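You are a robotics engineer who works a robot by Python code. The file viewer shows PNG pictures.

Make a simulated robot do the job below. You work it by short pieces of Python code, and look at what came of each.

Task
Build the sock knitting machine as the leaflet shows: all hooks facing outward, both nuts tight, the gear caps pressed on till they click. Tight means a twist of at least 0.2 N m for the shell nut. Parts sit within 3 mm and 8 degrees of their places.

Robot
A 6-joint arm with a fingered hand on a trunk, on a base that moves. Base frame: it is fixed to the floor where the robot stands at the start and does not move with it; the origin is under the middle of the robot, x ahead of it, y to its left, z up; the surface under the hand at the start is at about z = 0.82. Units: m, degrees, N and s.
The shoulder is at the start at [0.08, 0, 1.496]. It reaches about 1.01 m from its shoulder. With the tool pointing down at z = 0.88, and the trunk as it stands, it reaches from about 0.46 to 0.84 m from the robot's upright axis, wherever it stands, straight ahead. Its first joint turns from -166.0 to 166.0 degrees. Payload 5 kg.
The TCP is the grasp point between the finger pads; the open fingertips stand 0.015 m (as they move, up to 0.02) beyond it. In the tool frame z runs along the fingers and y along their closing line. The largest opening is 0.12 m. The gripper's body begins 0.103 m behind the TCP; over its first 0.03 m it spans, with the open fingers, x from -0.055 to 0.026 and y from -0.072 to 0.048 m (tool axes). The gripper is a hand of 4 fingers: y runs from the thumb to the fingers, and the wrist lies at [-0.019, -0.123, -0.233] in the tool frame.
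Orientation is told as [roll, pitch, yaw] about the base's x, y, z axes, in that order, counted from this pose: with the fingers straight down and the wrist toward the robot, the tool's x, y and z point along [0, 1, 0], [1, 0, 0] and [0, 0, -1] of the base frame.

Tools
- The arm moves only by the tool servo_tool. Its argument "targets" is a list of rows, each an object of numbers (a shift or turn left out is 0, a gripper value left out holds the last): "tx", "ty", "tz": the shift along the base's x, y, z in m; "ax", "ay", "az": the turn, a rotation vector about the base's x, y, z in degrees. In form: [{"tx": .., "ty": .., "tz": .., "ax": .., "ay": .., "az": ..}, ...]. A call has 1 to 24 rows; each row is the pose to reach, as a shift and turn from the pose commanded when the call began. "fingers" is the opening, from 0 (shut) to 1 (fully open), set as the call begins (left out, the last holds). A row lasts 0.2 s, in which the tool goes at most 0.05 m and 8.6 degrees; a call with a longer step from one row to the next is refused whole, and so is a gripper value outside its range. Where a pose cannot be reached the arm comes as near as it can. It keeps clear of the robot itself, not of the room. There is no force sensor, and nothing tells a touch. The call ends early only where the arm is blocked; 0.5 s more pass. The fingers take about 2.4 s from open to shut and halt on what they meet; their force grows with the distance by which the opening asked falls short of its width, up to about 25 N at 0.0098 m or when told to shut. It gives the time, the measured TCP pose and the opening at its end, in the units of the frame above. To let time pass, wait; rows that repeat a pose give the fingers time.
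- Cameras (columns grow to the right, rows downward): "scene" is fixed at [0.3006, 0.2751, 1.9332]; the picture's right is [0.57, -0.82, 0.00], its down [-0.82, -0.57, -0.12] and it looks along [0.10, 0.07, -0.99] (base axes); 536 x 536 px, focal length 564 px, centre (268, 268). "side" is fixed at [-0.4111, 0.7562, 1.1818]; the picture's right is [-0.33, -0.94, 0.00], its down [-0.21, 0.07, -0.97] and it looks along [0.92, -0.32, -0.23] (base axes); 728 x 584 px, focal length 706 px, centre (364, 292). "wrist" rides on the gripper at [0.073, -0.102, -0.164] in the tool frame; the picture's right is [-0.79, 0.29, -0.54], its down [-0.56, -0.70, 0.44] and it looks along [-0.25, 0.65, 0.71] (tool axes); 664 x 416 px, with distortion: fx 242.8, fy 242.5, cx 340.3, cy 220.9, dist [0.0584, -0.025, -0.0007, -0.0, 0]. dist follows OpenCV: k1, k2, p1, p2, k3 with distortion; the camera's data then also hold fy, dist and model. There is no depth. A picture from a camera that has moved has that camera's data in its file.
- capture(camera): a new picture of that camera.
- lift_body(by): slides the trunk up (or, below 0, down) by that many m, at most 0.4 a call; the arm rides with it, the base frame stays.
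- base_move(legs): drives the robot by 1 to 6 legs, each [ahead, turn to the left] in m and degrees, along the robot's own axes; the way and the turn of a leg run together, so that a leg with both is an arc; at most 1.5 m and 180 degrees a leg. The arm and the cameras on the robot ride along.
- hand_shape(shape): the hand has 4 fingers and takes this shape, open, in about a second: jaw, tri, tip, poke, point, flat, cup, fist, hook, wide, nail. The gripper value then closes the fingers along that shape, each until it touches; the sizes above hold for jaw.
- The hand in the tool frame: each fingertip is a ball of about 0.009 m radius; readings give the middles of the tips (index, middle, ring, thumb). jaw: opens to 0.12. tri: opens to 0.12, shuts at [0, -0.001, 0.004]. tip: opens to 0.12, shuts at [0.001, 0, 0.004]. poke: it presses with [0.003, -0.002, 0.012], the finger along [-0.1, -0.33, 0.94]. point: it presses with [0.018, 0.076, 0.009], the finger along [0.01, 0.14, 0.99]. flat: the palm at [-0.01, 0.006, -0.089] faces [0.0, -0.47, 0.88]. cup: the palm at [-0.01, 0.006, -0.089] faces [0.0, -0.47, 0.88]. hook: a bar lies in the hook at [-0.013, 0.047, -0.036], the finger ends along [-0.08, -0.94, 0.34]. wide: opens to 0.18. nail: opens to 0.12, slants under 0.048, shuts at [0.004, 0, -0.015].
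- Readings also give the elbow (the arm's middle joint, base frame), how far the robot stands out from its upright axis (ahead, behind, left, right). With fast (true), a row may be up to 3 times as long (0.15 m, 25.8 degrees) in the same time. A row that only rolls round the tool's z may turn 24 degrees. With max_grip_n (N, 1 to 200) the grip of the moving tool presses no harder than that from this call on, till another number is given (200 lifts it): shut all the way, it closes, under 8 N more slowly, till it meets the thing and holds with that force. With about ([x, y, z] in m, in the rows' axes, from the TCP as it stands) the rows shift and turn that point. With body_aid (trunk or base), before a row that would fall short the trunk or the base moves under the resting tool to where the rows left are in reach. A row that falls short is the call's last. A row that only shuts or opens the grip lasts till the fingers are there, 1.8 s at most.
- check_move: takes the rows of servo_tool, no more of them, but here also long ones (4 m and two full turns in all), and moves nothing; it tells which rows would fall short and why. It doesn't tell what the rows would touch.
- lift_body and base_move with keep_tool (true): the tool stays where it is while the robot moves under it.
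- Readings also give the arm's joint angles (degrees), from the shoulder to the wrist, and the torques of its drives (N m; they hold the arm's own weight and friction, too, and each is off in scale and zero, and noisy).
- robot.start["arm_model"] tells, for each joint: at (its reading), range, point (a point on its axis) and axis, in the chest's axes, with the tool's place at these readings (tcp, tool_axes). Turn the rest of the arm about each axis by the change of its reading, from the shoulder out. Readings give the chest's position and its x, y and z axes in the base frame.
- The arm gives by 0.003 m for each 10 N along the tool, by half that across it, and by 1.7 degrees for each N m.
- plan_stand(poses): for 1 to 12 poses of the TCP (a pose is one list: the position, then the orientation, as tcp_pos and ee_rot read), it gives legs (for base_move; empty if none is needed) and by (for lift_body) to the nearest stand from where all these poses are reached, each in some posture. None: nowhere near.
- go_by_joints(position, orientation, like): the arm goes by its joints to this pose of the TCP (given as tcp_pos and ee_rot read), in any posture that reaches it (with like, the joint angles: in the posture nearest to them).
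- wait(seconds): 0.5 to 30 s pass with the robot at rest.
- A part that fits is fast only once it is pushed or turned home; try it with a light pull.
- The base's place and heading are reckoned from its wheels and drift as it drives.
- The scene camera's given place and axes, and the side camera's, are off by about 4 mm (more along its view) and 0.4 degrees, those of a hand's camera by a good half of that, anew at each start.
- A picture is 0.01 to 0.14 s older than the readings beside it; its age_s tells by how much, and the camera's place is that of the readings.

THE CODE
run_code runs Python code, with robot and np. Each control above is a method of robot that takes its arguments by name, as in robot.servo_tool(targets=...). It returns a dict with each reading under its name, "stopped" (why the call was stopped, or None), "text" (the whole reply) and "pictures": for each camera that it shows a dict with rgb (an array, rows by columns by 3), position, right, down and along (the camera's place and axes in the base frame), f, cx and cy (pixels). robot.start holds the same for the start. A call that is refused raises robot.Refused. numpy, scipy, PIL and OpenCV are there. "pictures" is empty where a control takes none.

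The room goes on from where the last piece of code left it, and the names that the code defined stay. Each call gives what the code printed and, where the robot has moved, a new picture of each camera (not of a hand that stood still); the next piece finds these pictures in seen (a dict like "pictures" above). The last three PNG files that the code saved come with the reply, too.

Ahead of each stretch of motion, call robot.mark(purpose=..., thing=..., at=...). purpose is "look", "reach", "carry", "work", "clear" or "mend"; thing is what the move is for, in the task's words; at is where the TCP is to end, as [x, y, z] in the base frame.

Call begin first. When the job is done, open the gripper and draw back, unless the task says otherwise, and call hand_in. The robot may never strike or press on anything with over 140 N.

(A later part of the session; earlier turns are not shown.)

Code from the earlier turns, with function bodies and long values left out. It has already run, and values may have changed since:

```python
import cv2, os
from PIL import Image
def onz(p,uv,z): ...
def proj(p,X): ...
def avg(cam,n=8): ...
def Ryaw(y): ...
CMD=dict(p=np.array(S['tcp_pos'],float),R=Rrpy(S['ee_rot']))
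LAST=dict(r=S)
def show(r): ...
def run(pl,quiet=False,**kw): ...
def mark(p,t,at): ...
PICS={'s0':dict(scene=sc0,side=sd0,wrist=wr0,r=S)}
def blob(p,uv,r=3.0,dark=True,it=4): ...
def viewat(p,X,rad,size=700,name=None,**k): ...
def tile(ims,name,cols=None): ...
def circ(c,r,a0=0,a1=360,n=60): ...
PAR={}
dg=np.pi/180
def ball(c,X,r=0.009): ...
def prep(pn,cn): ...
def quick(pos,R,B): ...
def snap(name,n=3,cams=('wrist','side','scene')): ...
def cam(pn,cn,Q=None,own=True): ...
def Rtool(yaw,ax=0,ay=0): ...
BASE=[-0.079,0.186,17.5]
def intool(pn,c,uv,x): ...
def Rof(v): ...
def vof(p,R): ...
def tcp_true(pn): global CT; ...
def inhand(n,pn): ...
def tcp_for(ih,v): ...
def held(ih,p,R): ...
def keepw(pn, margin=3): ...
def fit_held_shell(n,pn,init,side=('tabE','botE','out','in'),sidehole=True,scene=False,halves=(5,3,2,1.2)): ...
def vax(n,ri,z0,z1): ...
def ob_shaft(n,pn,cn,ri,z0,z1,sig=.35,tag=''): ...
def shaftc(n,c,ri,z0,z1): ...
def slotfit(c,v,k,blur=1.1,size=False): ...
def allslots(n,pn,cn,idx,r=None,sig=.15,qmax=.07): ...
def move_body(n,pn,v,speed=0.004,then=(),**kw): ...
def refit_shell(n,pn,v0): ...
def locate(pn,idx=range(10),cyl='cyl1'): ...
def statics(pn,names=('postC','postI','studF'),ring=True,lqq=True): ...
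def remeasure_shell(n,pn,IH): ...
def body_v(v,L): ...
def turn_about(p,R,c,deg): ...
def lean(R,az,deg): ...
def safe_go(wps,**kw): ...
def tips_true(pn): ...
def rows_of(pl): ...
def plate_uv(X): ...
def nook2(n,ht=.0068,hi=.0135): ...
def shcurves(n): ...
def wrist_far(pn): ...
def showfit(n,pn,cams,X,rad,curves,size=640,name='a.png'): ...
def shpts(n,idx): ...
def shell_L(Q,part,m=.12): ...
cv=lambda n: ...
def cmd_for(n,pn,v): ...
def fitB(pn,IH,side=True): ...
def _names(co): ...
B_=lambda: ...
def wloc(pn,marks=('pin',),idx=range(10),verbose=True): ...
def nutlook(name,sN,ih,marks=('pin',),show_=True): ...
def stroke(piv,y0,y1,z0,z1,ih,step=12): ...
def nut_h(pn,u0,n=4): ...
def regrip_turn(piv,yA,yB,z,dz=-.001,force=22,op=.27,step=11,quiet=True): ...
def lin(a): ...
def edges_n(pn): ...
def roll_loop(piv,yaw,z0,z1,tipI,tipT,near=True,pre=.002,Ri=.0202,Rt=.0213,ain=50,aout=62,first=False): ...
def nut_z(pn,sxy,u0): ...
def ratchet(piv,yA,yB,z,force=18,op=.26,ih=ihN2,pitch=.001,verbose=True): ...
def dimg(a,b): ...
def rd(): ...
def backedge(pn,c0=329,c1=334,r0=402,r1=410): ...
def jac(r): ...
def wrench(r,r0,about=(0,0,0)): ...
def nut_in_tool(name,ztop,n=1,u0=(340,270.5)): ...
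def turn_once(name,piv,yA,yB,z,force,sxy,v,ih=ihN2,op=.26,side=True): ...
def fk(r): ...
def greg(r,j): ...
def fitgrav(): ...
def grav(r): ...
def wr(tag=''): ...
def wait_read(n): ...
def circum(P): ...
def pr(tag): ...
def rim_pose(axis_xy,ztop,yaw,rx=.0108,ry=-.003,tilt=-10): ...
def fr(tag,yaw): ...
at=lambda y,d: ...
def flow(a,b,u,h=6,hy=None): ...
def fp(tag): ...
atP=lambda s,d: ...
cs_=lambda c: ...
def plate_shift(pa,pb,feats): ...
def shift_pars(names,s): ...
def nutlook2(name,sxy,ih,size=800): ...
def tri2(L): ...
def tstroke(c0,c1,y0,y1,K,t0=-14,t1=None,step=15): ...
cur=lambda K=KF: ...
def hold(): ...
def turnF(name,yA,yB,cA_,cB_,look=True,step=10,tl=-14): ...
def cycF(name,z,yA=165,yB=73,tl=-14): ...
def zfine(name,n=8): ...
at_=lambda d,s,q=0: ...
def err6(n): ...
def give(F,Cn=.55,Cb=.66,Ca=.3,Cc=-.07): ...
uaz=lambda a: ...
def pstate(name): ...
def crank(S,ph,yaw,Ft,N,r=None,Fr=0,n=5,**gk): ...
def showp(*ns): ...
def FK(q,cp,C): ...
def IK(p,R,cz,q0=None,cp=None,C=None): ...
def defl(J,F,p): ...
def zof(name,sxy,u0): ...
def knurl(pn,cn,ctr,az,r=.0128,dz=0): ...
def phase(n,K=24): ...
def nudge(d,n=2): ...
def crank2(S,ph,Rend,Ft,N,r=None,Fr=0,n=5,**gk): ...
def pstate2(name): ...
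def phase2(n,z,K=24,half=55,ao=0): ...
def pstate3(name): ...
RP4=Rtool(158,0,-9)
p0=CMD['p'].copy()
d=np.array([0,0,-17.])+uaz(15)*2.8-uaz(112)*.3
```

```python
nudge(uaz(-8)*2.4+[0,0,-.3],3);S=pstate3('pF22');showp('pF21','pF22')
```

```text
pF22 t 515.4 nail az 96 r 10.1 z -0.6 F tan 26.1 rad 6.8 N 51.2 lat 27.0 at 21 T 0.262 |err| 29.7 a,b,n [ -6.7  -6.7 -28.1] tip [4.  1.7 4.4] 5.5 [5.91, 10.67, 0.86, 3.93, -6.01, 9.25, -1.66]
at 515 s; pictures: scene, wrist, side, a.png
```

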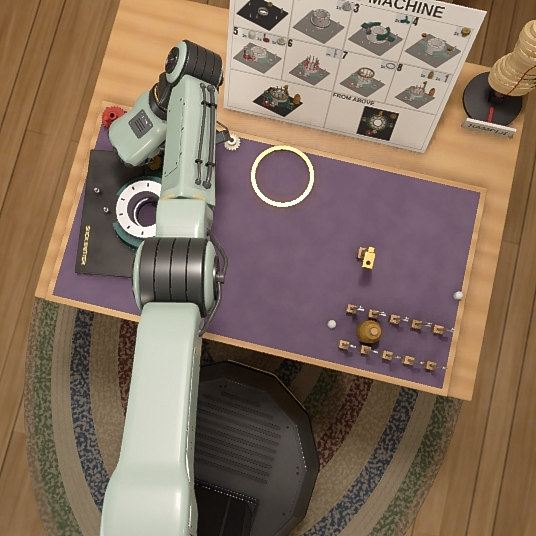

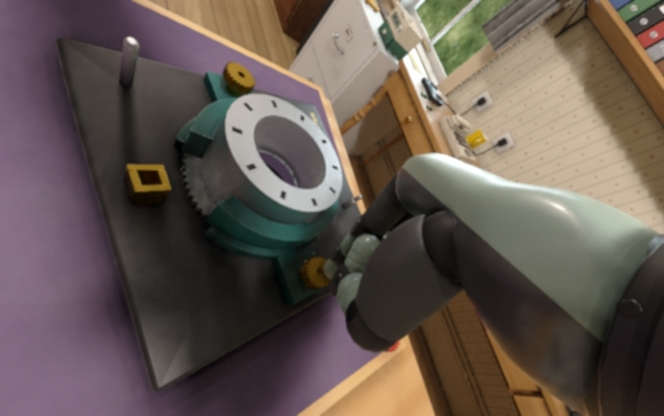

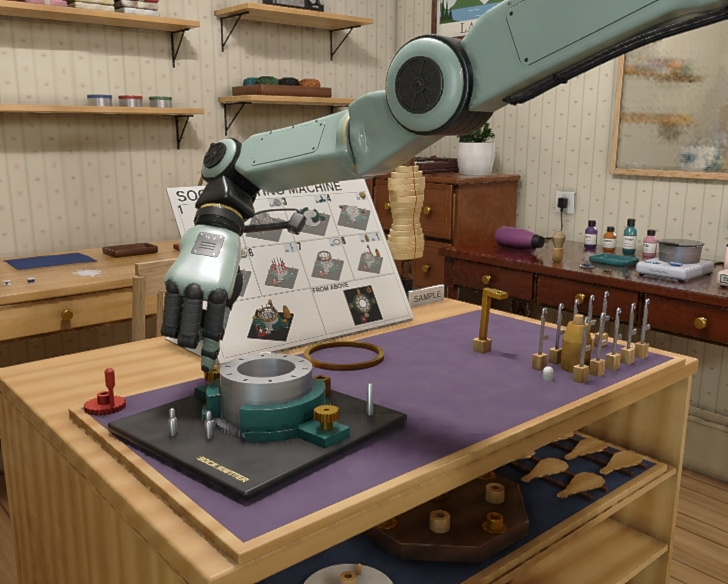

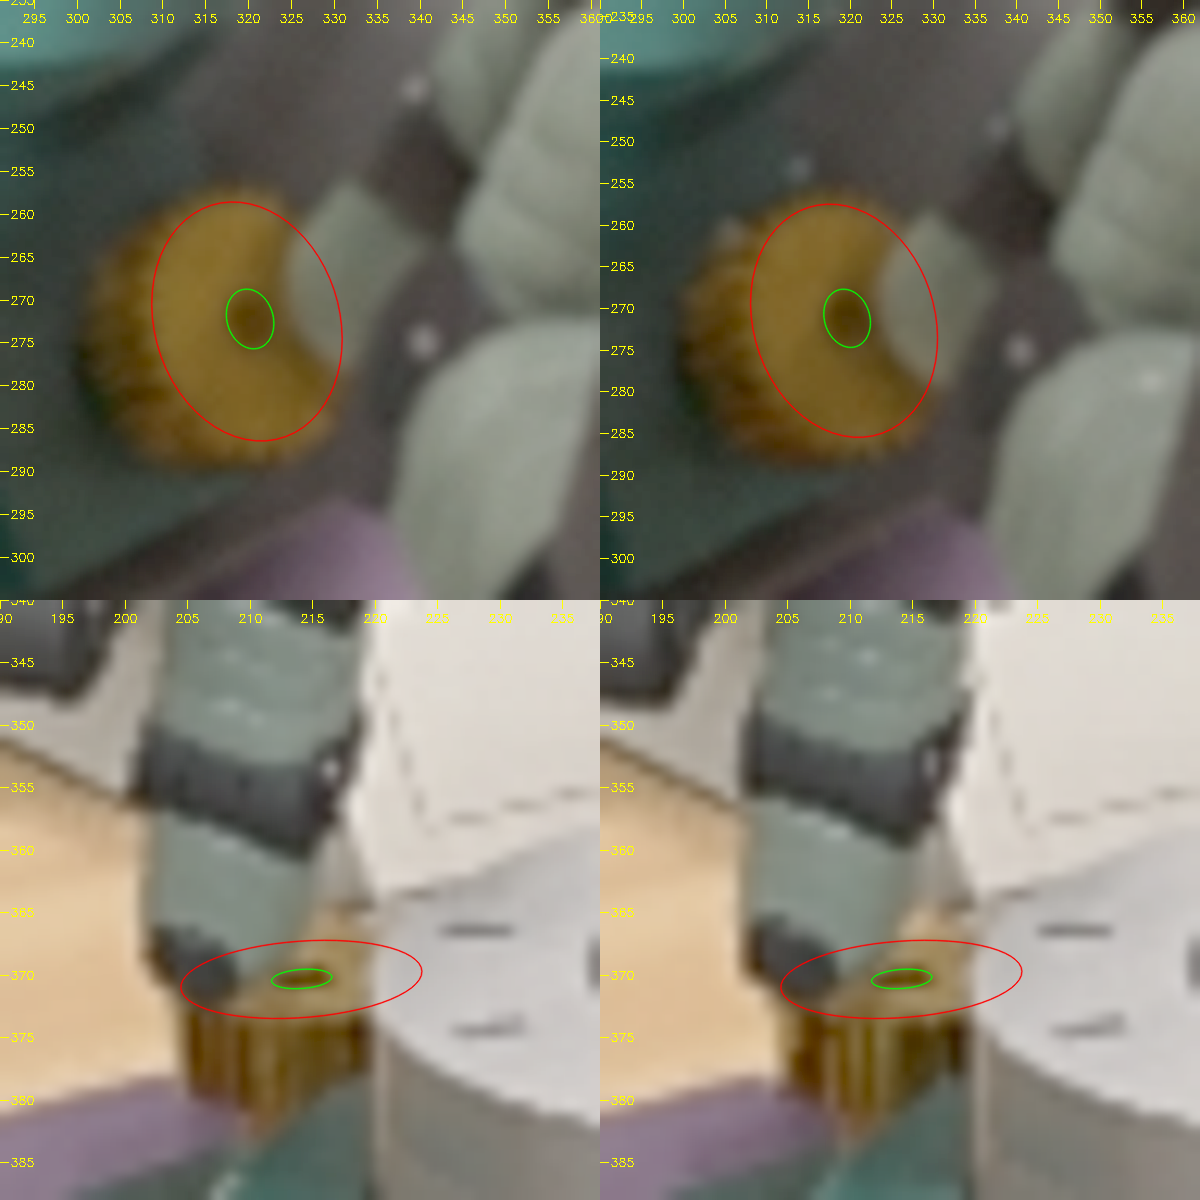

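```python
print([k for k in PAR if not k.startswith('w_')]);
for k in PAR:
    if not k.startswith('w_'): print(k,np.round(PAR[k],4))
crk=np.array([.481,.7867,.8526])
ims=[viewat(cam(n,c_),crk,.045,640,gam=.7,grid=10) for n,c_ in(('pF22','side'),('F16b','wrist'),('pF6','wrist'),('F1','wrist'))]
snap('now',1,('scene',));ims.append(viewat(cam('pF0','scene'),crk,.045,640,gam=.7,grid=10));ims.append(viewat(cam('now','scene'),np.array([.578,.56,.85]),.045,640,gam=.7,grid=10))
tile(ims,'a.png',3)
print([k for k in PICS][:80])
```

```text
['c_scene', 'c_side', 'c_wrist', 'cyl0', 'cyldim', 'nutA', 'nutB', 'masthole', 'shA', 'shB', 'idler', 'crank', 'sock', 'studF', 'postC', 'postI', 'studN', 'pin', 'c1', 'c2', 'c3', 'c4', 'leafR', 'leafL', 'hub', 'ring', 'cyldim2', 'cylH', 'shd', 'SA', 'SB', 'c_odo', 'cyl1', 'LQ', 'SA2', 'H1_', 'H2_', 'SA3', 'SA4', 'SA5', 'TN', 'TF', 'HA', 'HA2', 'rad', 'HA3', 'cyl2', 'HA4', 'HA5', 'SN', 'HB', 'SF0', 'shz', 'SF']
c_scene [ 0.0045 -0.0011  0.0015  0.0052 -0.0038  0.0021]
c_side [ 0.0004  0.0049  0.0014  0.0022  0.0027 -0.0005]
c_wrist [-0.0011 -0.0007 -0.0022 -0.0003 -0.0001 -0.0031]
cyl0 [0.5478 0.1259 0.8919 0.0941]
cyldim [0.046  0.034  0.0543]
nutA [0.5367 0.2576 0.8541]
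nutB [0.2151 0.4762 0.8541]
masthole [0.5138 0.2094 0.935 ]
shA [0.6099 0.2573 0.8423]
shB [0.6906 0.1298 0.8436]
idler [0.5765 0.5614 0.8528]
crank [0.481  0.7867 0.8526]
sock [0.4092 0.523  0.8676]
studF [0.4483 0.652  0.8698]
postC [0.3409 0.7125 0.8764]
postI [0.3206 0.6752 0.8761]
studN [0.2774 0.5526 0.869 ]
pin [0.3249 0.4852 0.8852]
c1 [0.3992 0.7811 0.845 ]
c2 [0.525  0.5659 0.8445]
c3 [0.3125 0.4419 0.8439]
c4 [0.1869 0.6581 0.8443]
leafR [0.7878 0.2336 0.8195]
leafL [0.6314 0.6228 0.8246]
hub [0.3619 0.6023 0.8601 0.0283 0.032 ]
ring [0.5779 0.4383 0.8409 0.0546 0.0626]
cyldim2 [0.0544 0.0505 0.067  0.06  ]
cylH [ 0.3626  0.6033  0.9278 -0.0065  0.0085  0.5215]
shd [0.0988 0.02   0.0171 0.0553 0.0696 0.0236 1.1493 0.0756 0.0102]
SA [ 0.6107  0.2552  0.8443  0.     -0.      0.5396]
SB [ 0.6918  0.1284  0.844  -0.     -0.      0.3325]
c_odo [-0.0042  0.0035  0.      0.      0.      0.0092]
cyl1 [ 0.3618  0.6013  0.9052  0.     -0.0004  0.5234]
LQ [0.7683 0.3801 0.895  0.7933 0.3178 0.8946 0.762  0.3055 0.8361 0.7369 0.3677 0.8365]
SA2 [ 0.6095  0.2536  0.8437  0.     -0.      0.4997]
H1_ [ 0.6088  0.2531  0.8501 -0.0216  0.0685  0.4863]
H2_ [ 0.6081  0.2483  0.8548 -0.0912  0.1458  0.4764]
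SA3 [ 0.6101  0.2512  0.844   0.     -0.      0.4637]
SA4 [ 0.652   0.3058  0.8464 -0.1115  0.0107 -0.3724]
SA5 [ 0.6492  0.314   0.8444 -0.      0.     -0.3288]
TN [0.2758 0.5517 0.8545 0.     0.     0.5253]
TF [0.4463 0.6505 0.8545 0.     0.     3.6669]
HA [ 0.6452  0.3127  0.8547 -0.0165  0.0282 -0.3313]
HA2 [ 0.2747  0.5498  0.8857  0.0165 -0.0354  0.5475]
rad [0.0031 0.003  0.0025 0.004  0.003 ]
HA3 [ 0.2774  0.5509  0.8812  0.0038 -0.0028  0.535 ]
cyl2 [ 0.3627  0.6016  0.9053  0.0003 -0.0001  0.5257]
HA4 [ 0.2753  0.5527  0.8801 -0.0071 -0.0053  0.5071]
HA5 [ 0.2755  0.5525  0.8722 -0.0071 -0.0161  0.5047]
SN [ 0.2769  0.5533  0.8559  0.0073 -0.0122  0.5229]
HB [ 0.4483  0.6516  0.8582 -0.0044 -0.0118 -2.6148]
SF0 [ 0.4826  0.6887  0.8583 -0.1118 -0.0248  2.9602]
shz [-0.0037]
SF [ 0.448   0.6523  0.8565  0.      0.     -2.6105]
['s0', 'cyl_hover', 'cyl_pre', 'cyl_grip', 'cyl_lift', 'cyl_over', 'cyl_down', 'cyl_done', 'cyl_done2', 'shA_hov0', 'shA_hov', 'shA_pre', 'shA_lift', 'shA_pre2', 'shA_grip2', 'shA_lift2', 'shA_lift3', 'shA_pre3', 'shA_lift4', 'shA_out', 'shA_free', 'shA_pre4', 'shA_grip4', 'shA_lift5', 'shA_over', 'shA_over2', 'shA_over3', 'shA_in', 'shA_down', 'shA_done', 'shB_pre', 'shB_grip', 'shB_lift', 'shB_over', 'shB_pre2', 'shB_grip2', 'shB_over2', 'shB_low', 'shB_in', 'shB_down', 'shB_rel', 'nB_hov', 'nB_pre', 'nB_grip', 'nB_over', 'nB_on', 'nB_on2', 'nB_s1', 'nB_s2', 'nB_pull', 'nB_s3', 'nB_s4', 'nB_r1', 'nB_r2a', 'nB_r2b', 'nB_r2c', 'nB_s5', 'nB_s6', 'nB_s7', 'nB_s14', 'nB_s15', 'nB_s16', 'nB_s17', 'nB_s18', 'nB_s19', 'nB_open', 'nB_c163', 'nB_s20', 'nB_t1', 'nB_c135', 'nB_t2', 'nB_c105', 'nB_tri0', 'nB_tri1', 'nB_t3', 'nB_t4', 'nB_top', 'nB_t5', 'nB_rim0', 'nB_t6']
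at 515 s; pictures: a.png
```

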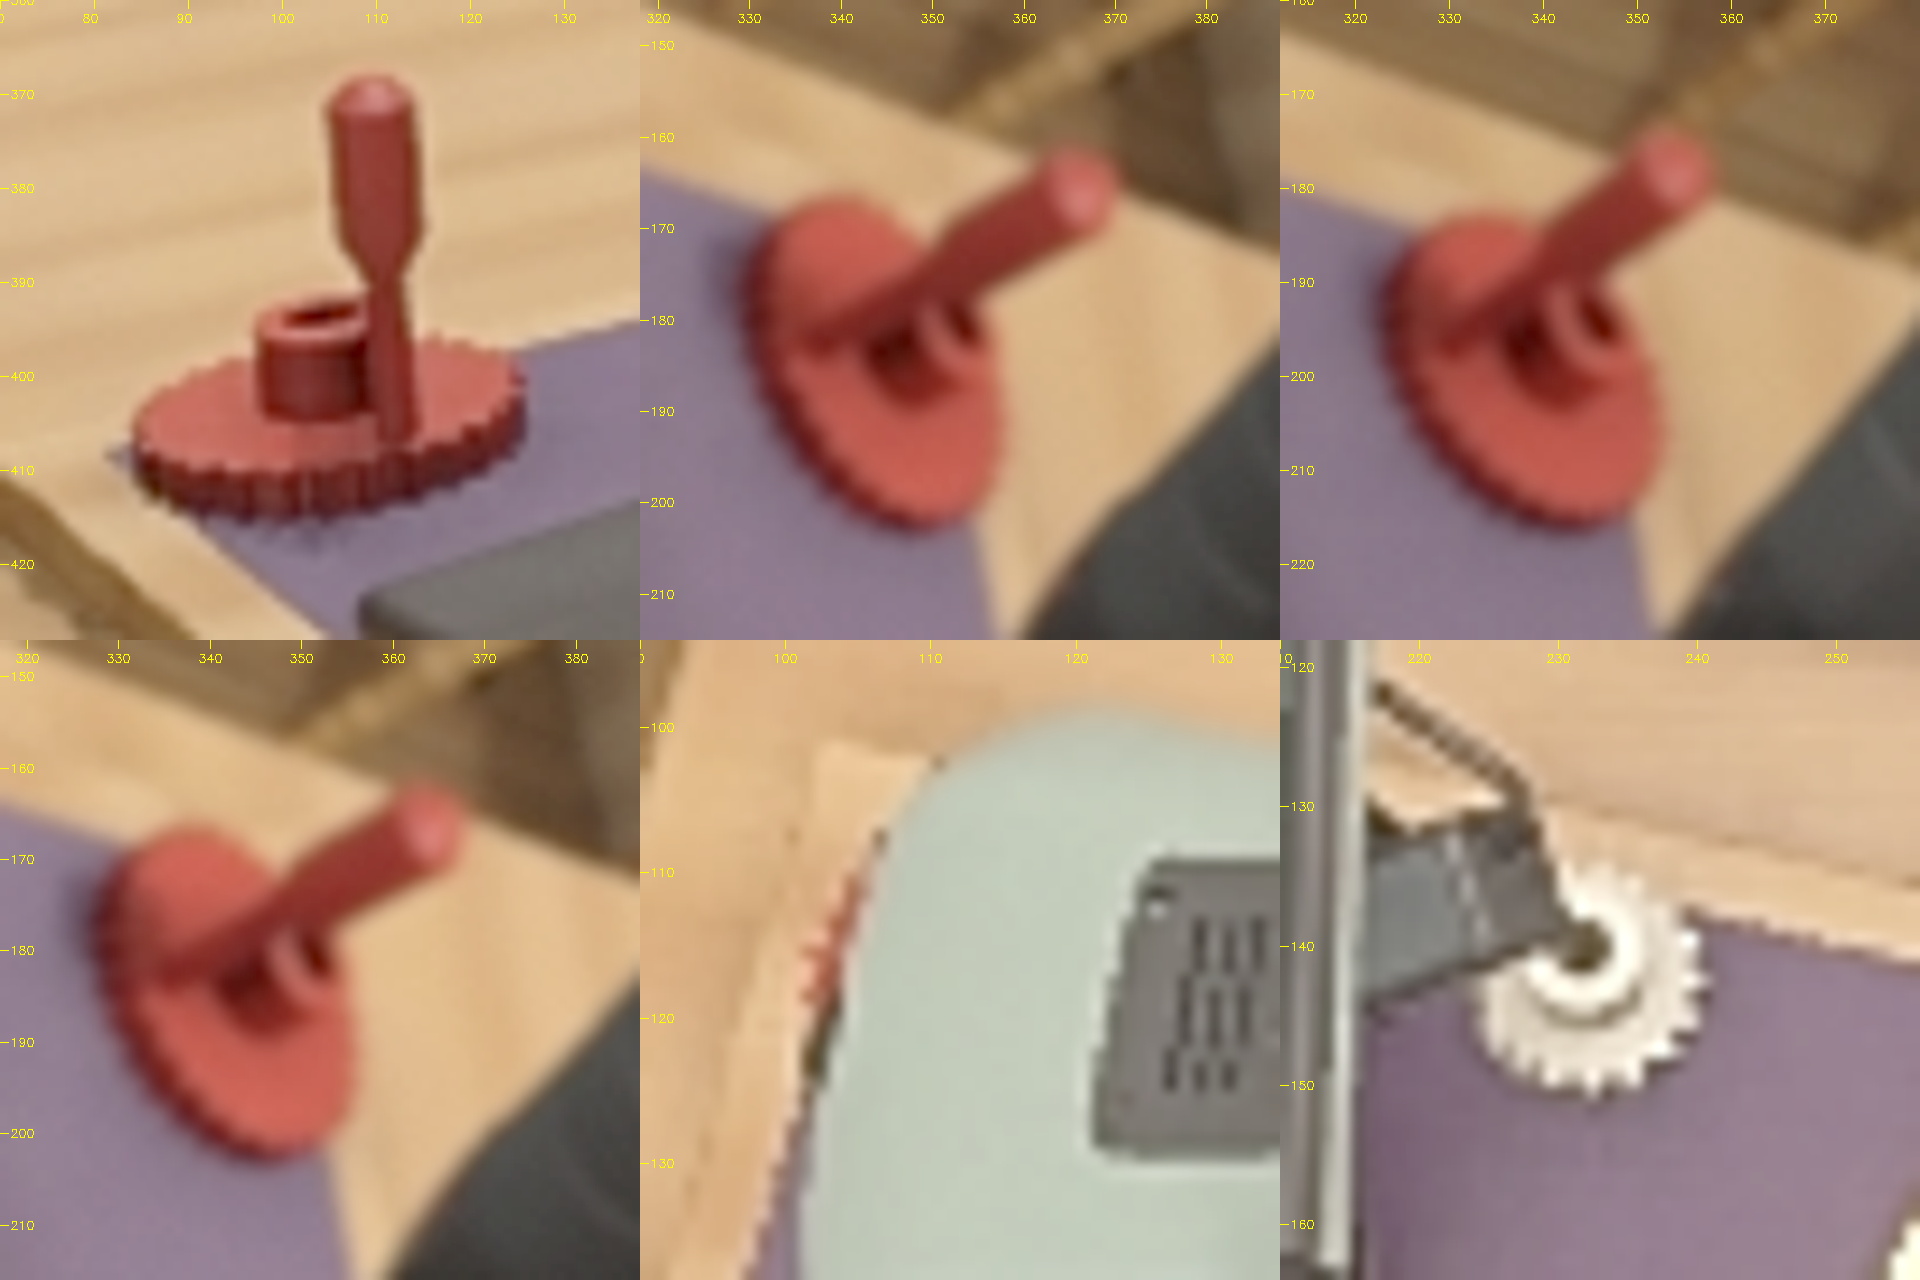

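```python
Q=PAR['LQ'].reshape(4,3);ex=Q[1]-Q[0];ex/=np.linalg.norm(ex);ey=Q[3]-Q[0];ey-=ex*(ey@ex);ey/=np.linalg.norm(ey);nrm=np.cross(ex,ey)
def rect(pn,cn,x0,x1,y0,y1,res):
    c=cam(pn,cn);X,Y=np.meshgrid(np.arange(x0,x1,res),np.arange(y0,y1,res));P=Q[0]+X[...,None]*ex+Y[...,None]*ey
    u=proj(c,P.reshape(-1,3)).reshape(*X.shape,2).astype(np.float32)-.5
    return cv2.remap(c['rgb'],u[...,0],u[...,1],cv2.INTER_CUBIC)
best=[]
for nm,tg in(('step5',(-.235,-.045)),('top',(.035,.03))):
    P=Q[0]+tg[0]*ex+tg[1]*ey;L=[]
    for pn in PICS:
        if 'wrist' not in PICS[pn] or 'position' not in PICS[pn]['wrist']: continue
        c=PICS[pn]['wrist'];d=P-c['position']
        if d@c['along']<.02: continue
        u=proj(c,np.array([P,P+.01*ex,P+.01*ey]))
        if not(30<u[0,0]<634 and 30<u[0,1]<386): continue
        L.append((round(abs(np.cross(u[1]-u[0],u[2]-u[0]))**.5,1),pn,np.round(u[0]).tolist()))
    print(nm,sorted(L)[::-1][:8])
Image.fromarray(rect('s0','scene',-.32,.16,-.2,.1,.00025)).save('a.png')
```

```text
step5 [(np.float64(40.5), 'nB_r2a', [188.0, 39.0]), (np.float64(37.0), 'nF_a', [359.0, 315.0]), (np.float64(37.0), 'nA_on', [359.0, 315.0]), (np.float64(36.6), 'nF_b', [357.0, 309.0]), (np.float64(18.5), 'nF_c', [327.0, 157.0]), (np.float64(9.7), 'F16b', [522.0, 367.0]), (np.float64(9.6), 'F7', [519.0, 364.0]), (np.float64(9.6), 'F6', [518.0, 365.0])]
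top [(np.float64(49.5), 'shB_lift', [490.0, 195.0]), (np.float64(48.5), 'shB_pre', [504.0, 196.0]), (np.float64(21.8), 'pF6', [283.0, 73.0]), (np.float64(18.7), 'shA_pre2', [108.0, 111.0]), (np.float64(18.6), 'shA_grip2', [111.0, 109.0]), (np.float64(18.4), 'shA_lift2', [107.0, 115.0]), (np.float64(17.9), 'shA_pre', [122.0, 108.0]), (np.float64(17.1), 'shA_lift3', [111.0, 132.0])]
at 515 s; pictures: a.png
```

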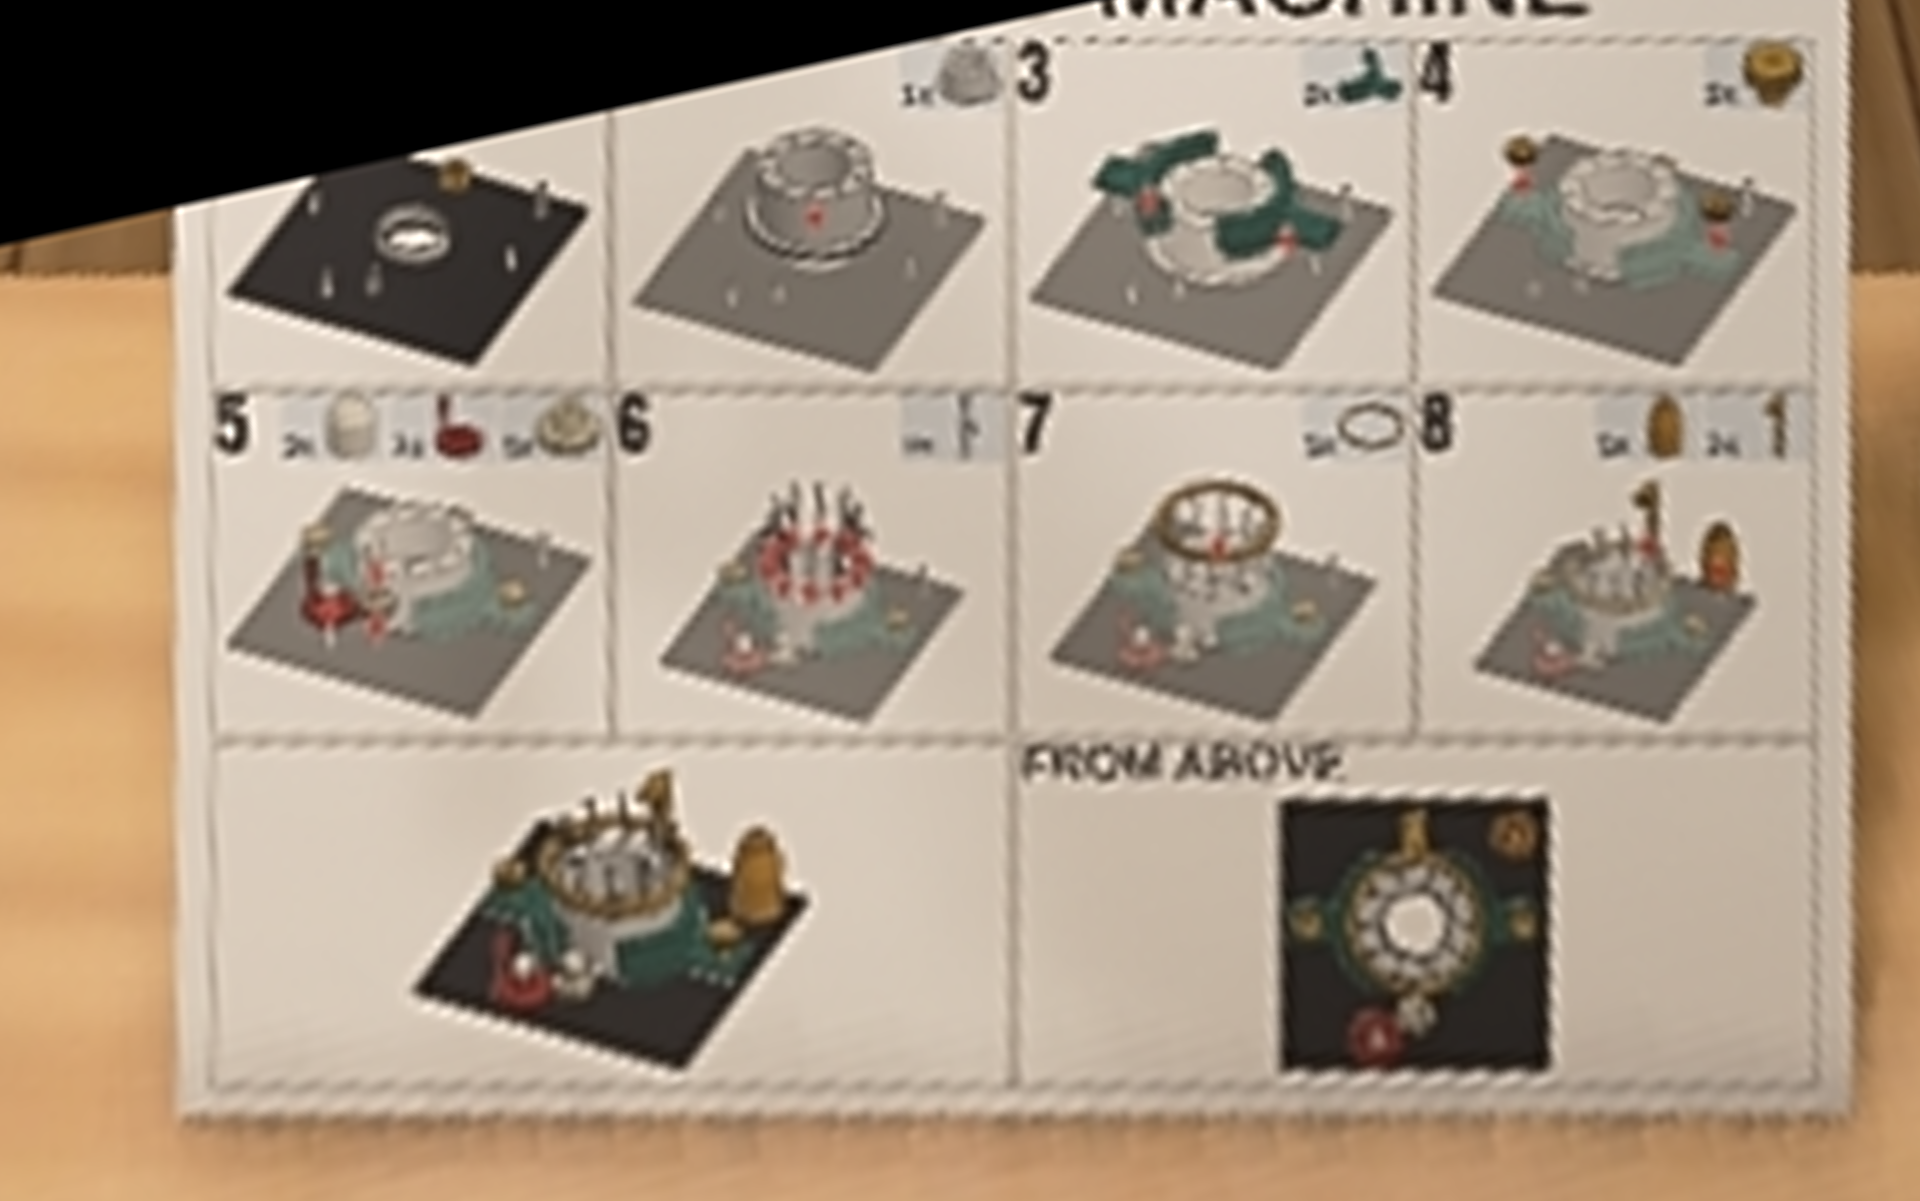

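```python
def crank_curves(c,C,a=210*dg):
    h=C+.019*np.array([np.cos(a),np.sin(a),0])
    return [circ(C,.0088),circ(C,.0045),circ(C-[0,0,.012],.027),circ(C-[0,0,.0185],.027),circ(h+[0,0,.029],.0058),circ(h-[0,0,.012],.003),circ(C-[0,0,.012],.0088)]
ims=[viewat(cam(n,c_),crk,.045,640,gam=.7,grid=10,curves=crank_curves(None,crk)) for n,c_ in(('pF22','side'),('F16b','wrist'),('pF6','wrist'),('F1','wrist'),('pF13','scene'),('pF7','scene')) if c_ in PICS[n]]
ims.append(viewat(cam('s0','scene'),crk,.045,640,gam=.7,grid=10,curves=crank_curves(None,crk)))
tile(ims,'a.png',3)
pC=PAR['postC'].copy();pI=PAR['postI'].copy()
for cz in(1.39,1.33,1.29,1.25):
    print(cz,[(y,quick(crk+[0,0,.002],Ryaw(y),list(BASE)+[cz])[:3]) for y in(-30,-20,-10)],'|',[(y,quick(pC+[0,0,z],Ryaw(y),list(BASE)+[cz])[:3]) for y,z in((60,.03),(150,-.01),(160,-.01),(160,.03))])
```

```text
1.39 [(-30, (np.float64(0.783), None, None)), (-20, (np.float64(0.763), None, None)), (-10, (np.float64(0.745), 64, np.float64(1.18)))] | [(60, (np.float64(0.549), 74, np.float64(1.02))), (150, (np.float64(0.711), 96, np.float64(1.12))), (160, (np.float64(0.728), 98, np.float64(1.15))), (160, (np.float64(0.713), 104, np.float64(1.14)))]
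1.33 [(-30, (np.float64(0.761), None, None)), (-20, (np.float64(0.742), 76, np.float64(1.14))), (-10, (np.float64(0.723), 75, np.float64(1.1)))] | [(60, (np.float64(0.524), 83, np.float64(0.97))), (150, (np.float64(0.689), 104, np.float64(1.06))), (160, (np.float64(0.706), 107, np.float64(1.08))), (160, (np.float64(0.694), 111, np.float64(1.09)))]
1.29 [(-30, (np.float64(0.75), 80, np.float64(1.16))), (-20, (np.float64(0.73), 83, np.float64(1.09))), (-10, (np.float64(0.711), 80, np.float64(1.06)))] | [(60, (np.float64(0.511), 89, np.float64(0.94))), (150, (np.float64(0.676), 109, np.float64(1.03))), (160, (np.float64(0.694), 111, np.float64(1.05))), (160, (np.float64(0.685), 116, np.float64(1.06)))]
1.25 [(-30, (np.float64(0.74), 88, np.float64(1.1))), (-20, (np.float64(0.719), 88, np.float64(1.06))), (-10, (np.float64(0.7), 85, np.float64(1.03)))] | [(60, (np.float64(0.501), 95, np.float64(0.91))), (150, (np.float64(0.666), 113, np.float64(1.0))), (160, (np.float64(0.685), 116, np.float64(1.02))), (160, (np.float64(0.677), 119, np.float64(1.03)))]
at 515 s; pictures: a.png
```

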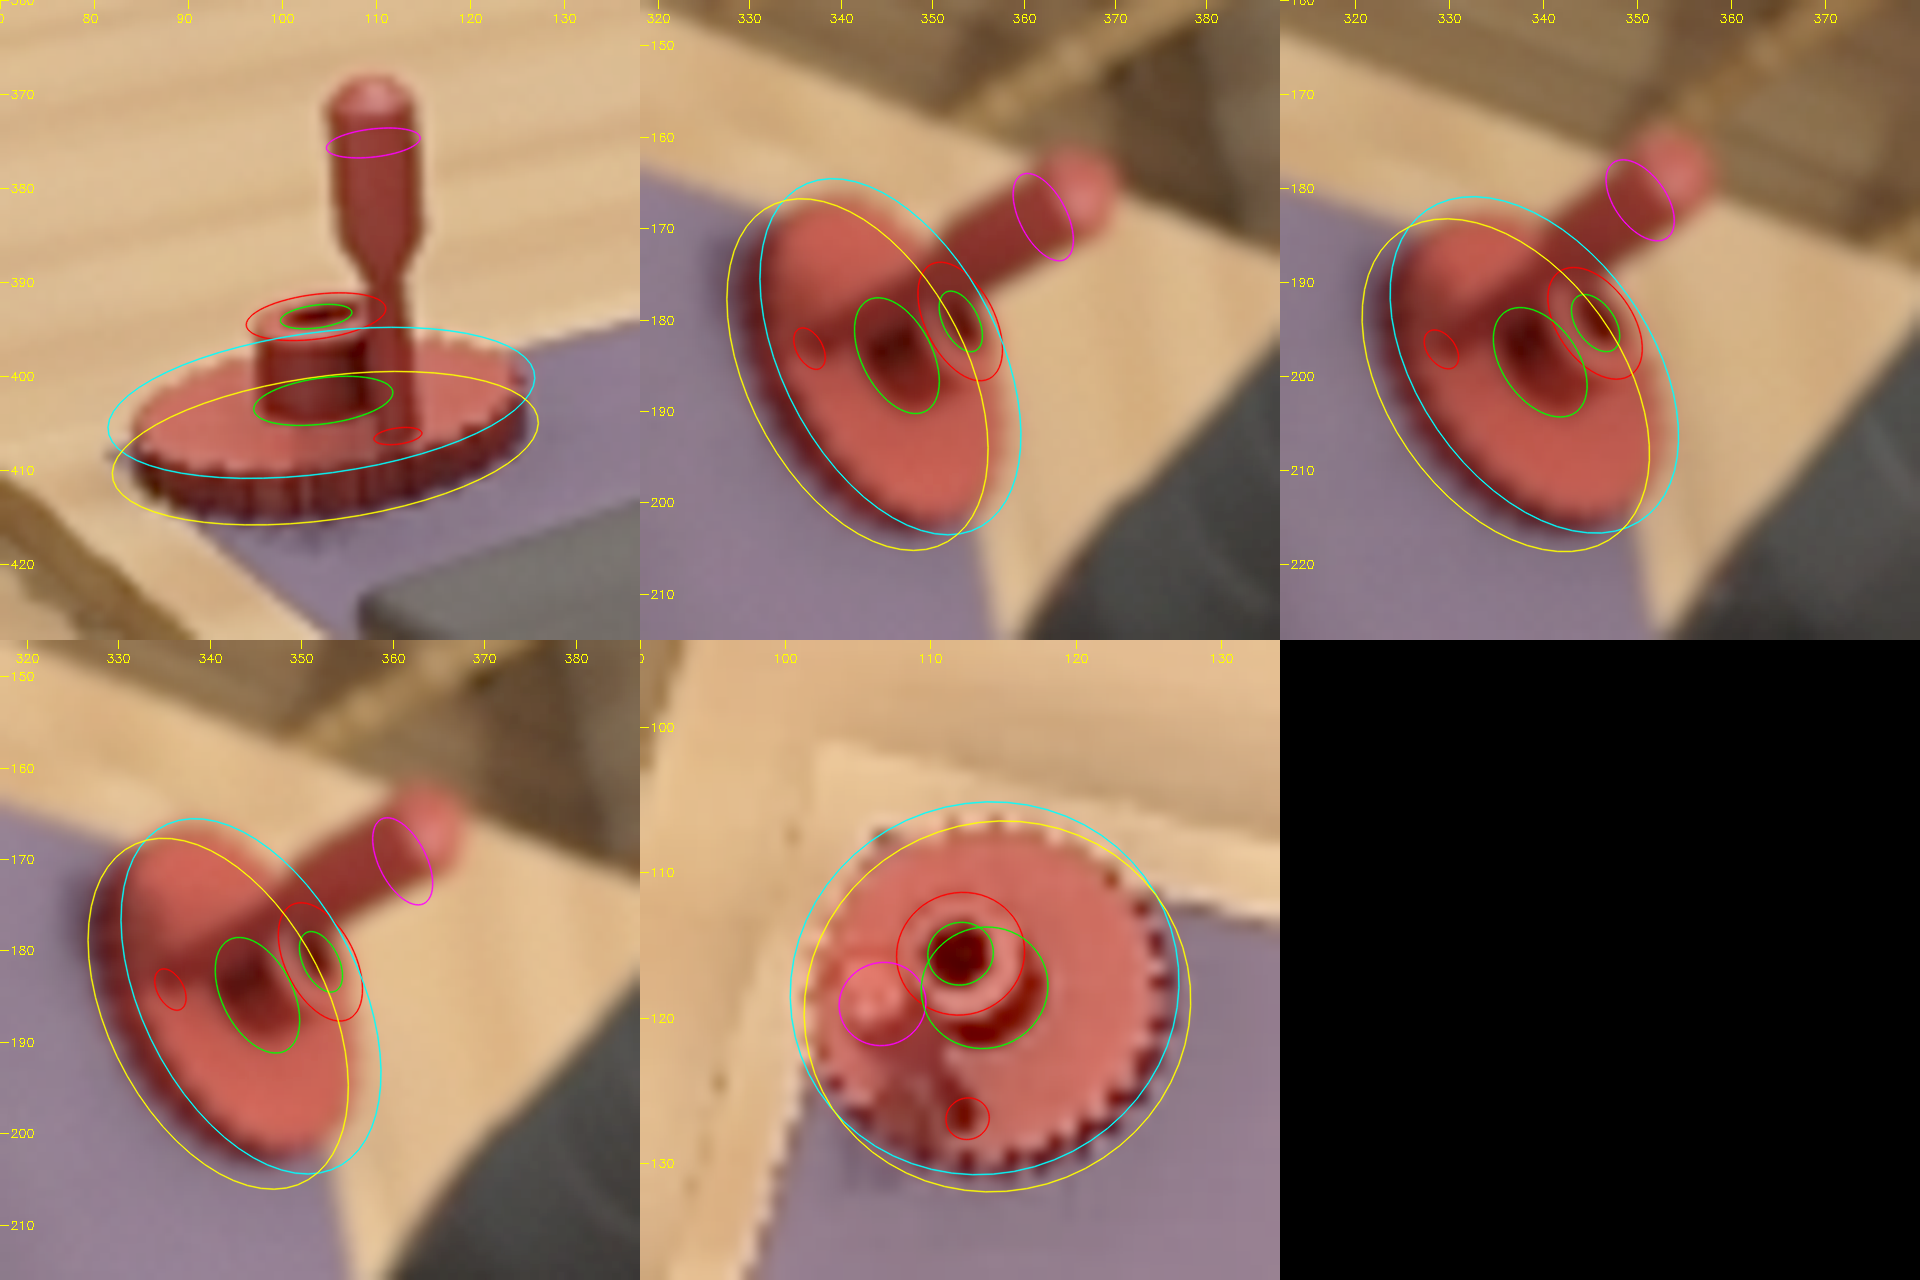

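```python
R_=CMD['R'].copy();p0=CMD['p'].copy();pf=p0+err6('pF22')[:3]
mark('clear','far nut',pf+[0,0,.04])
run([(p0+(pf-p0)*s,R_) for s in(.25,.6)]+[(pf,R_),(pf+[0,0,.008],R_)],quiet=True)
hovK=np.r_[crk[:2],.988]
mark('reach','crank gear',np.r_[crk[:2],.855])
safe_go([(pf+[0,.012,.05],Rtool(125,0,-4)),(np.array([.468,.74,.98]),Ryaw(50)),(hovK,Ryaw(-22))],w=8.4)
r=robot.hand_shape(shape='tip');LAST['r']=r;print(r['fingertips'])
snap('cr_hov',2);wloc('cr_hov',())
```

```text
t 522.7 tcp [0.4802, 0.7854, 0.9865] [-0.1, 0.1, -22.4] err mm [-0.8 -1.3 -1.5] deg [-0.05  0.13 -0.4 ] w 0.0 stop None
   q [-41.6, 57.5, 0.0, 41.1, -36.5, -92.0, 77.9] tq [-0.81, 30.33, 0.7, 9.93, -1.41, 0.32, 0.23] chest [-0.079, 0.187, 1.3942]
[[-0.0003, 0.066, 0.0034], [-0.0118, -0.0041, -0.0559], [-0.033, -0.0086, -0.0653], [0.0002, -0.0672, 0.003]]
0:(-0.04,0.05 q0.03) 1:(-0.10,-0.04 q0.03) 2:(-1.50,-2.00 qnan) 3:(-1.50,-2.00 qnan) 4:(-1.50,-2.00 qnan) 5:(-1.50,-2.00 qnan) 6:(-1.50,-2.00 qnan) 7:(0.03,0.06 q0.02) 8:(-0.20,0.12 q0.03) 9:(0.03,0.08 q0.02) [] 
true-read [0.42 0.16 0.35] true-cmd [-0.48 -1.14 -0.65]
at 524 s; pictures: scene, wrist, side
```

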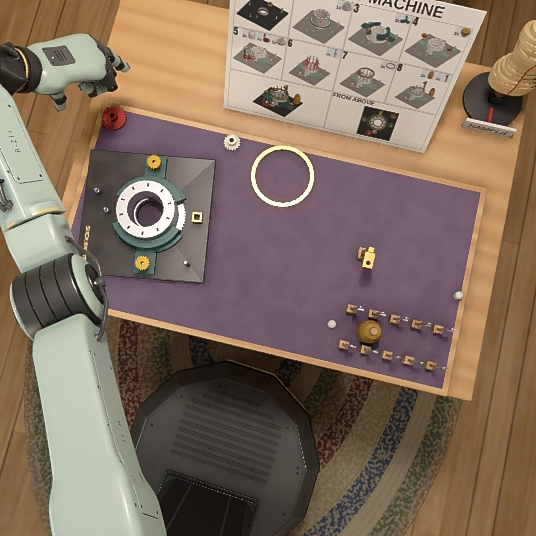

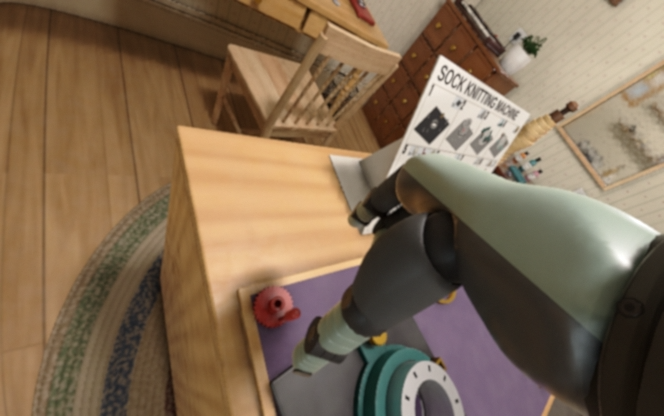

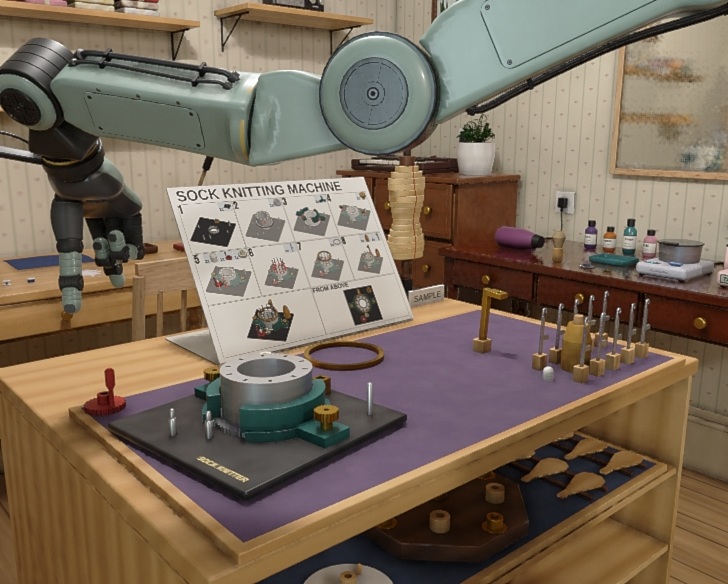

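```python
PICS['map1']={'scene':avg('scene',10),'side':avg('side',10),'wrist':PICS['cr_hov']['wrist'],'r':LAST['r'],'cmd':PICS['cr_hov']['cmd']}
print(plate_shift('map1') if False else '')
def trunk(by,**kw):
    r=robot.lift_body(by=by,**kw);LAST['r']=r
    if not kw.get('keep_tool'): CMD['p']=CMD['p']+[0,0,by]
    show(r);return r
trunk(-.108)
snap('cr_pre',3,('wrist','side'));prep('cr_pre','wrist');c=cam('cr_pre','wrist');u=blob(c,proj(c,crk),4.5);print(u,(onz(c,u,crk[2])-crk)*1e3)
p,R=tcp_true('cr_pre');print('hub in tool',np.round((onz(c,u,crk[2])-p)@R*1e3,1),'true-cmd',(p-CMD['p'])*1e3)
def crank_curves(C,a=210*dg,R=np.eye(3)):
    h=.019*np.array([np.cos(a),np.sin(a),0]);T=lambda L:L@R.T+C;Z=np.array([0,0,1.])
    return [T(circ(0*Z,.0077)),T(circ(0*Z,.0043)),T(circ(-.012*Z,.025)),T(circ(-.0185*Z,.025)),T(circ(h+.033*Z,.0056)),T(circ(h-.012*Z,.0028)),T(circ(-.012*Z,.0077))]
tile([viewat(cam('cr_pre',c_),crk+[0,0,.005],.05,900,gam=.7,grid=10,curves=crank_curves(crk)+[ball(cam('cr_pre',c_),t) for t in tips_true('cr_pre')[[0,3]]]) for c_ in('wrist','side')],'a.png')
```

```text
t 525.3 tcp [0.4809, 0.786, 0.8796] [-0.1, 0.1, -22.4] err mm [-0.1 -0.7 -0.4] deg [-0.05  0.13 -0.4 ] w 0.1119 stop None
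   q [-41.7, 57.7, 0.0, 41.3, -36.5, -92.2, 77.7] tq [-0.39, 30.2, 0.81, 9.96, -1.39, 0.35, 0.23] chest [-0.0794, 0.1863, 1.2845]
[321.9181 279.6197] [0.3663 0.5084 0.    ]
hub in tool [ 1.8  0.  26.2] true-cmd [-0.2859 -1.0892 -1.1791]
at 529 s; pictures: scene, wrist, side, a.png
```

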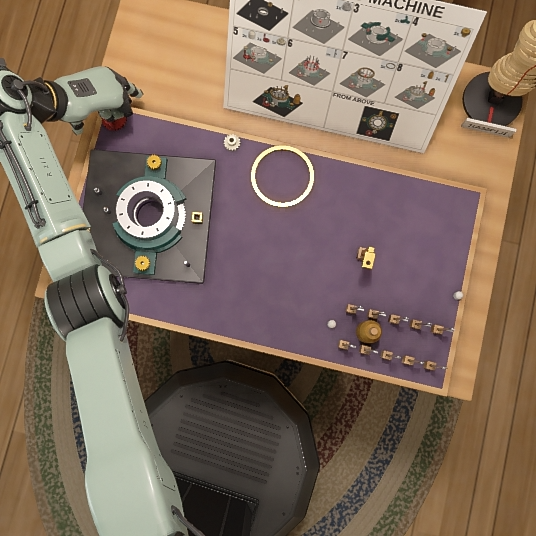

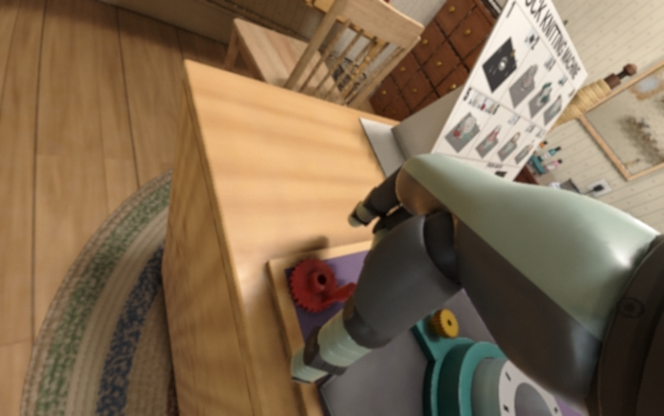

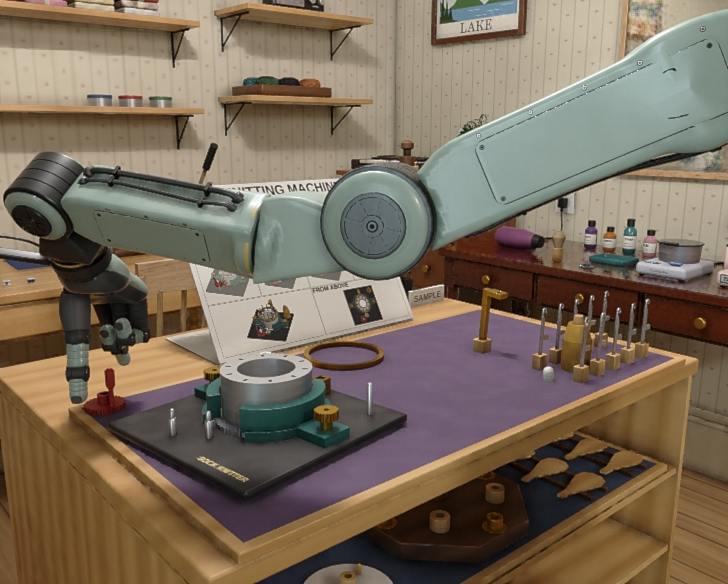

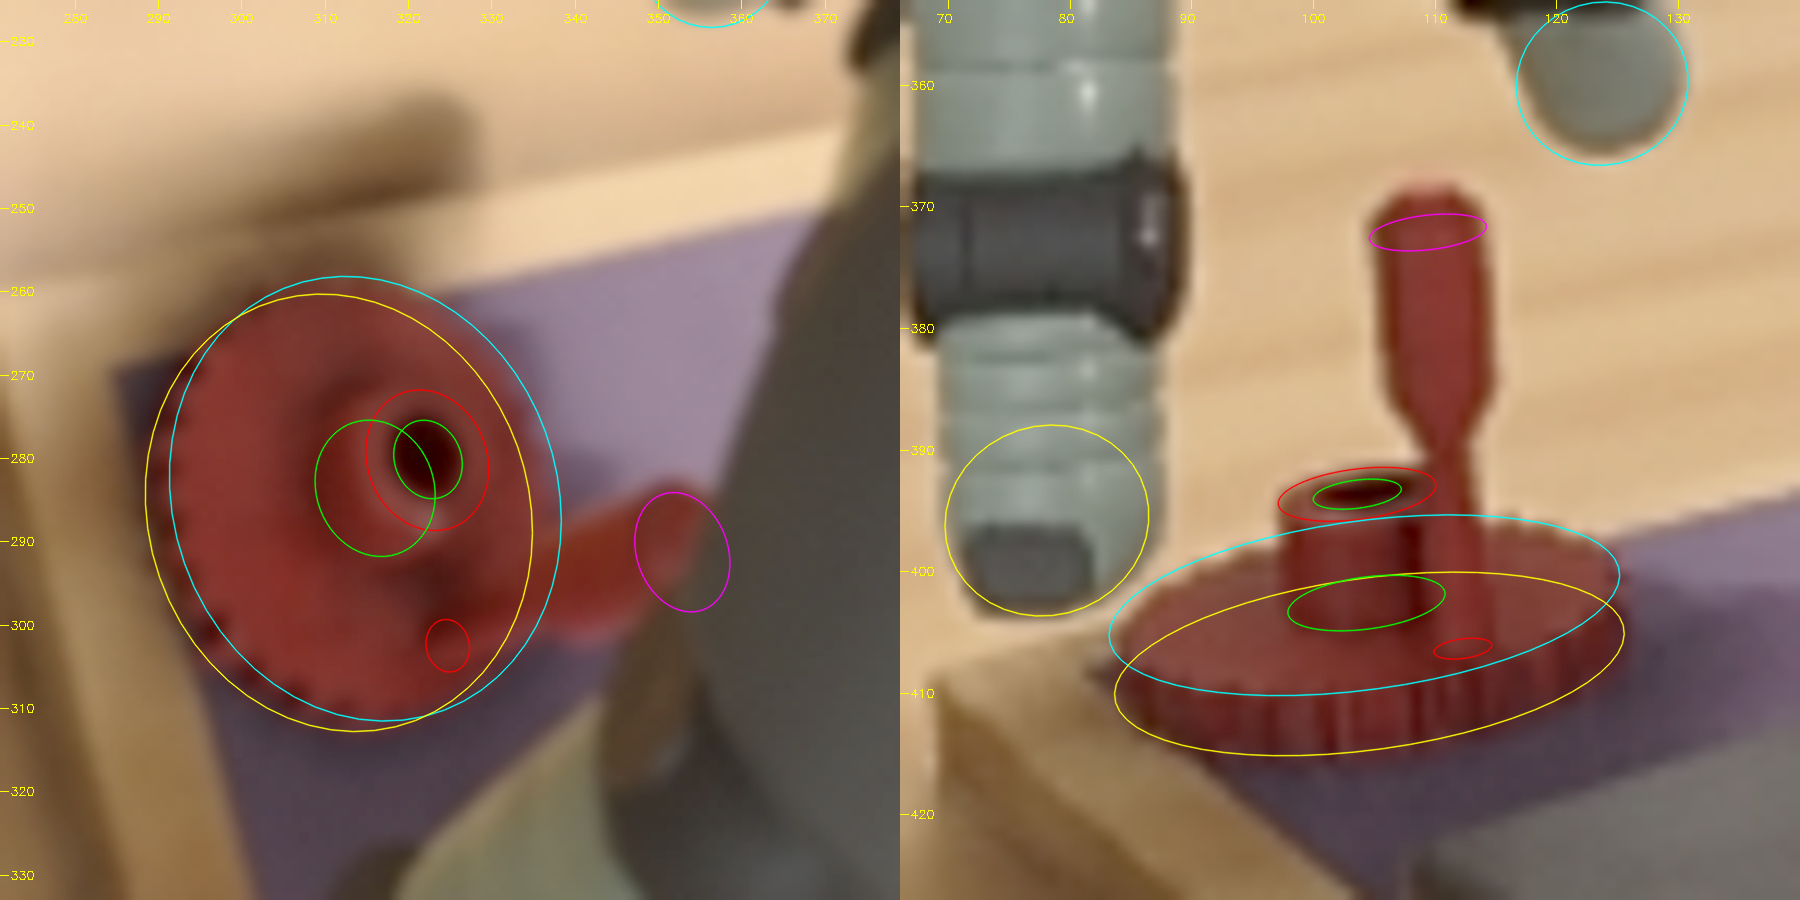

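```python
R_=CMD['R'].copy();pg=CMD['p']+R_@np.array([.0011,-.0009,0])+[0,0,-.0240];p0=CMD['p'].copy()
pl=[(np.r_[p0[:2]+(pg-p0)[:2]*min(1,s*3),p0[2]+(pg[2]-p0[2])*s],R_) for s in(.04,.1,.17,.25,.34,.44,.55,.68,.82,.94,1)]
run(pl,fingers=.27,max_grip_n=12);wr()
snap('cr_g0',2,('wrist','side'));prep('cr_g0','wrist');c=cam('cr_g0','wrist');u=blob(c,proj(c,crk),4.5);p,R=tcp_true('cr_g0');print(u,'hub in tool',np.round((onz(c,u,crk[2])-p)@R*1e3,1))
def cshow(n,C,a=210*dg,R=np.eye(3),ex=[],rad=.045): tile([viewat(cam(n,c_),C+[0,0,.002],rad,900,gam=.7,grid=10,curves=crank_curves(C,a,R)+ex) for c_ in('wrist','side')],'a.png')
cshow('cr_g0',crk)
```

```text
t 533.4 tcp [0.4799, 0.7881, 0.855] [-0.2, 0.1, -22.4] err mm [-0.7  0.  -1. ] deg [-0.15  0.17 -0.4 ] w 0.0322 stop None
   q [-41.6, 57.9, 0.0, 36.5, -36.5, -88.6, 80.4] tq [-0.48, 30.15, 1.16, 10.32, -1.38, 0.08, 0.16] chest [-0.0792, 0.1866, 1.2846]
 t 533.4 yaw -22 F [-0.4 -0.2 -0.6] Tz -0.00 w 0.0322 [[0.6, 25.0, 5.1], [-0.9, -26.5, 3.9]] err [-0.2 -0.6  1. ]
[337.0866 272.9908] hub in tool [ 0.4 -0.1  2.4]
at 533 s; pictures: scene, wrist, side, a.png
```

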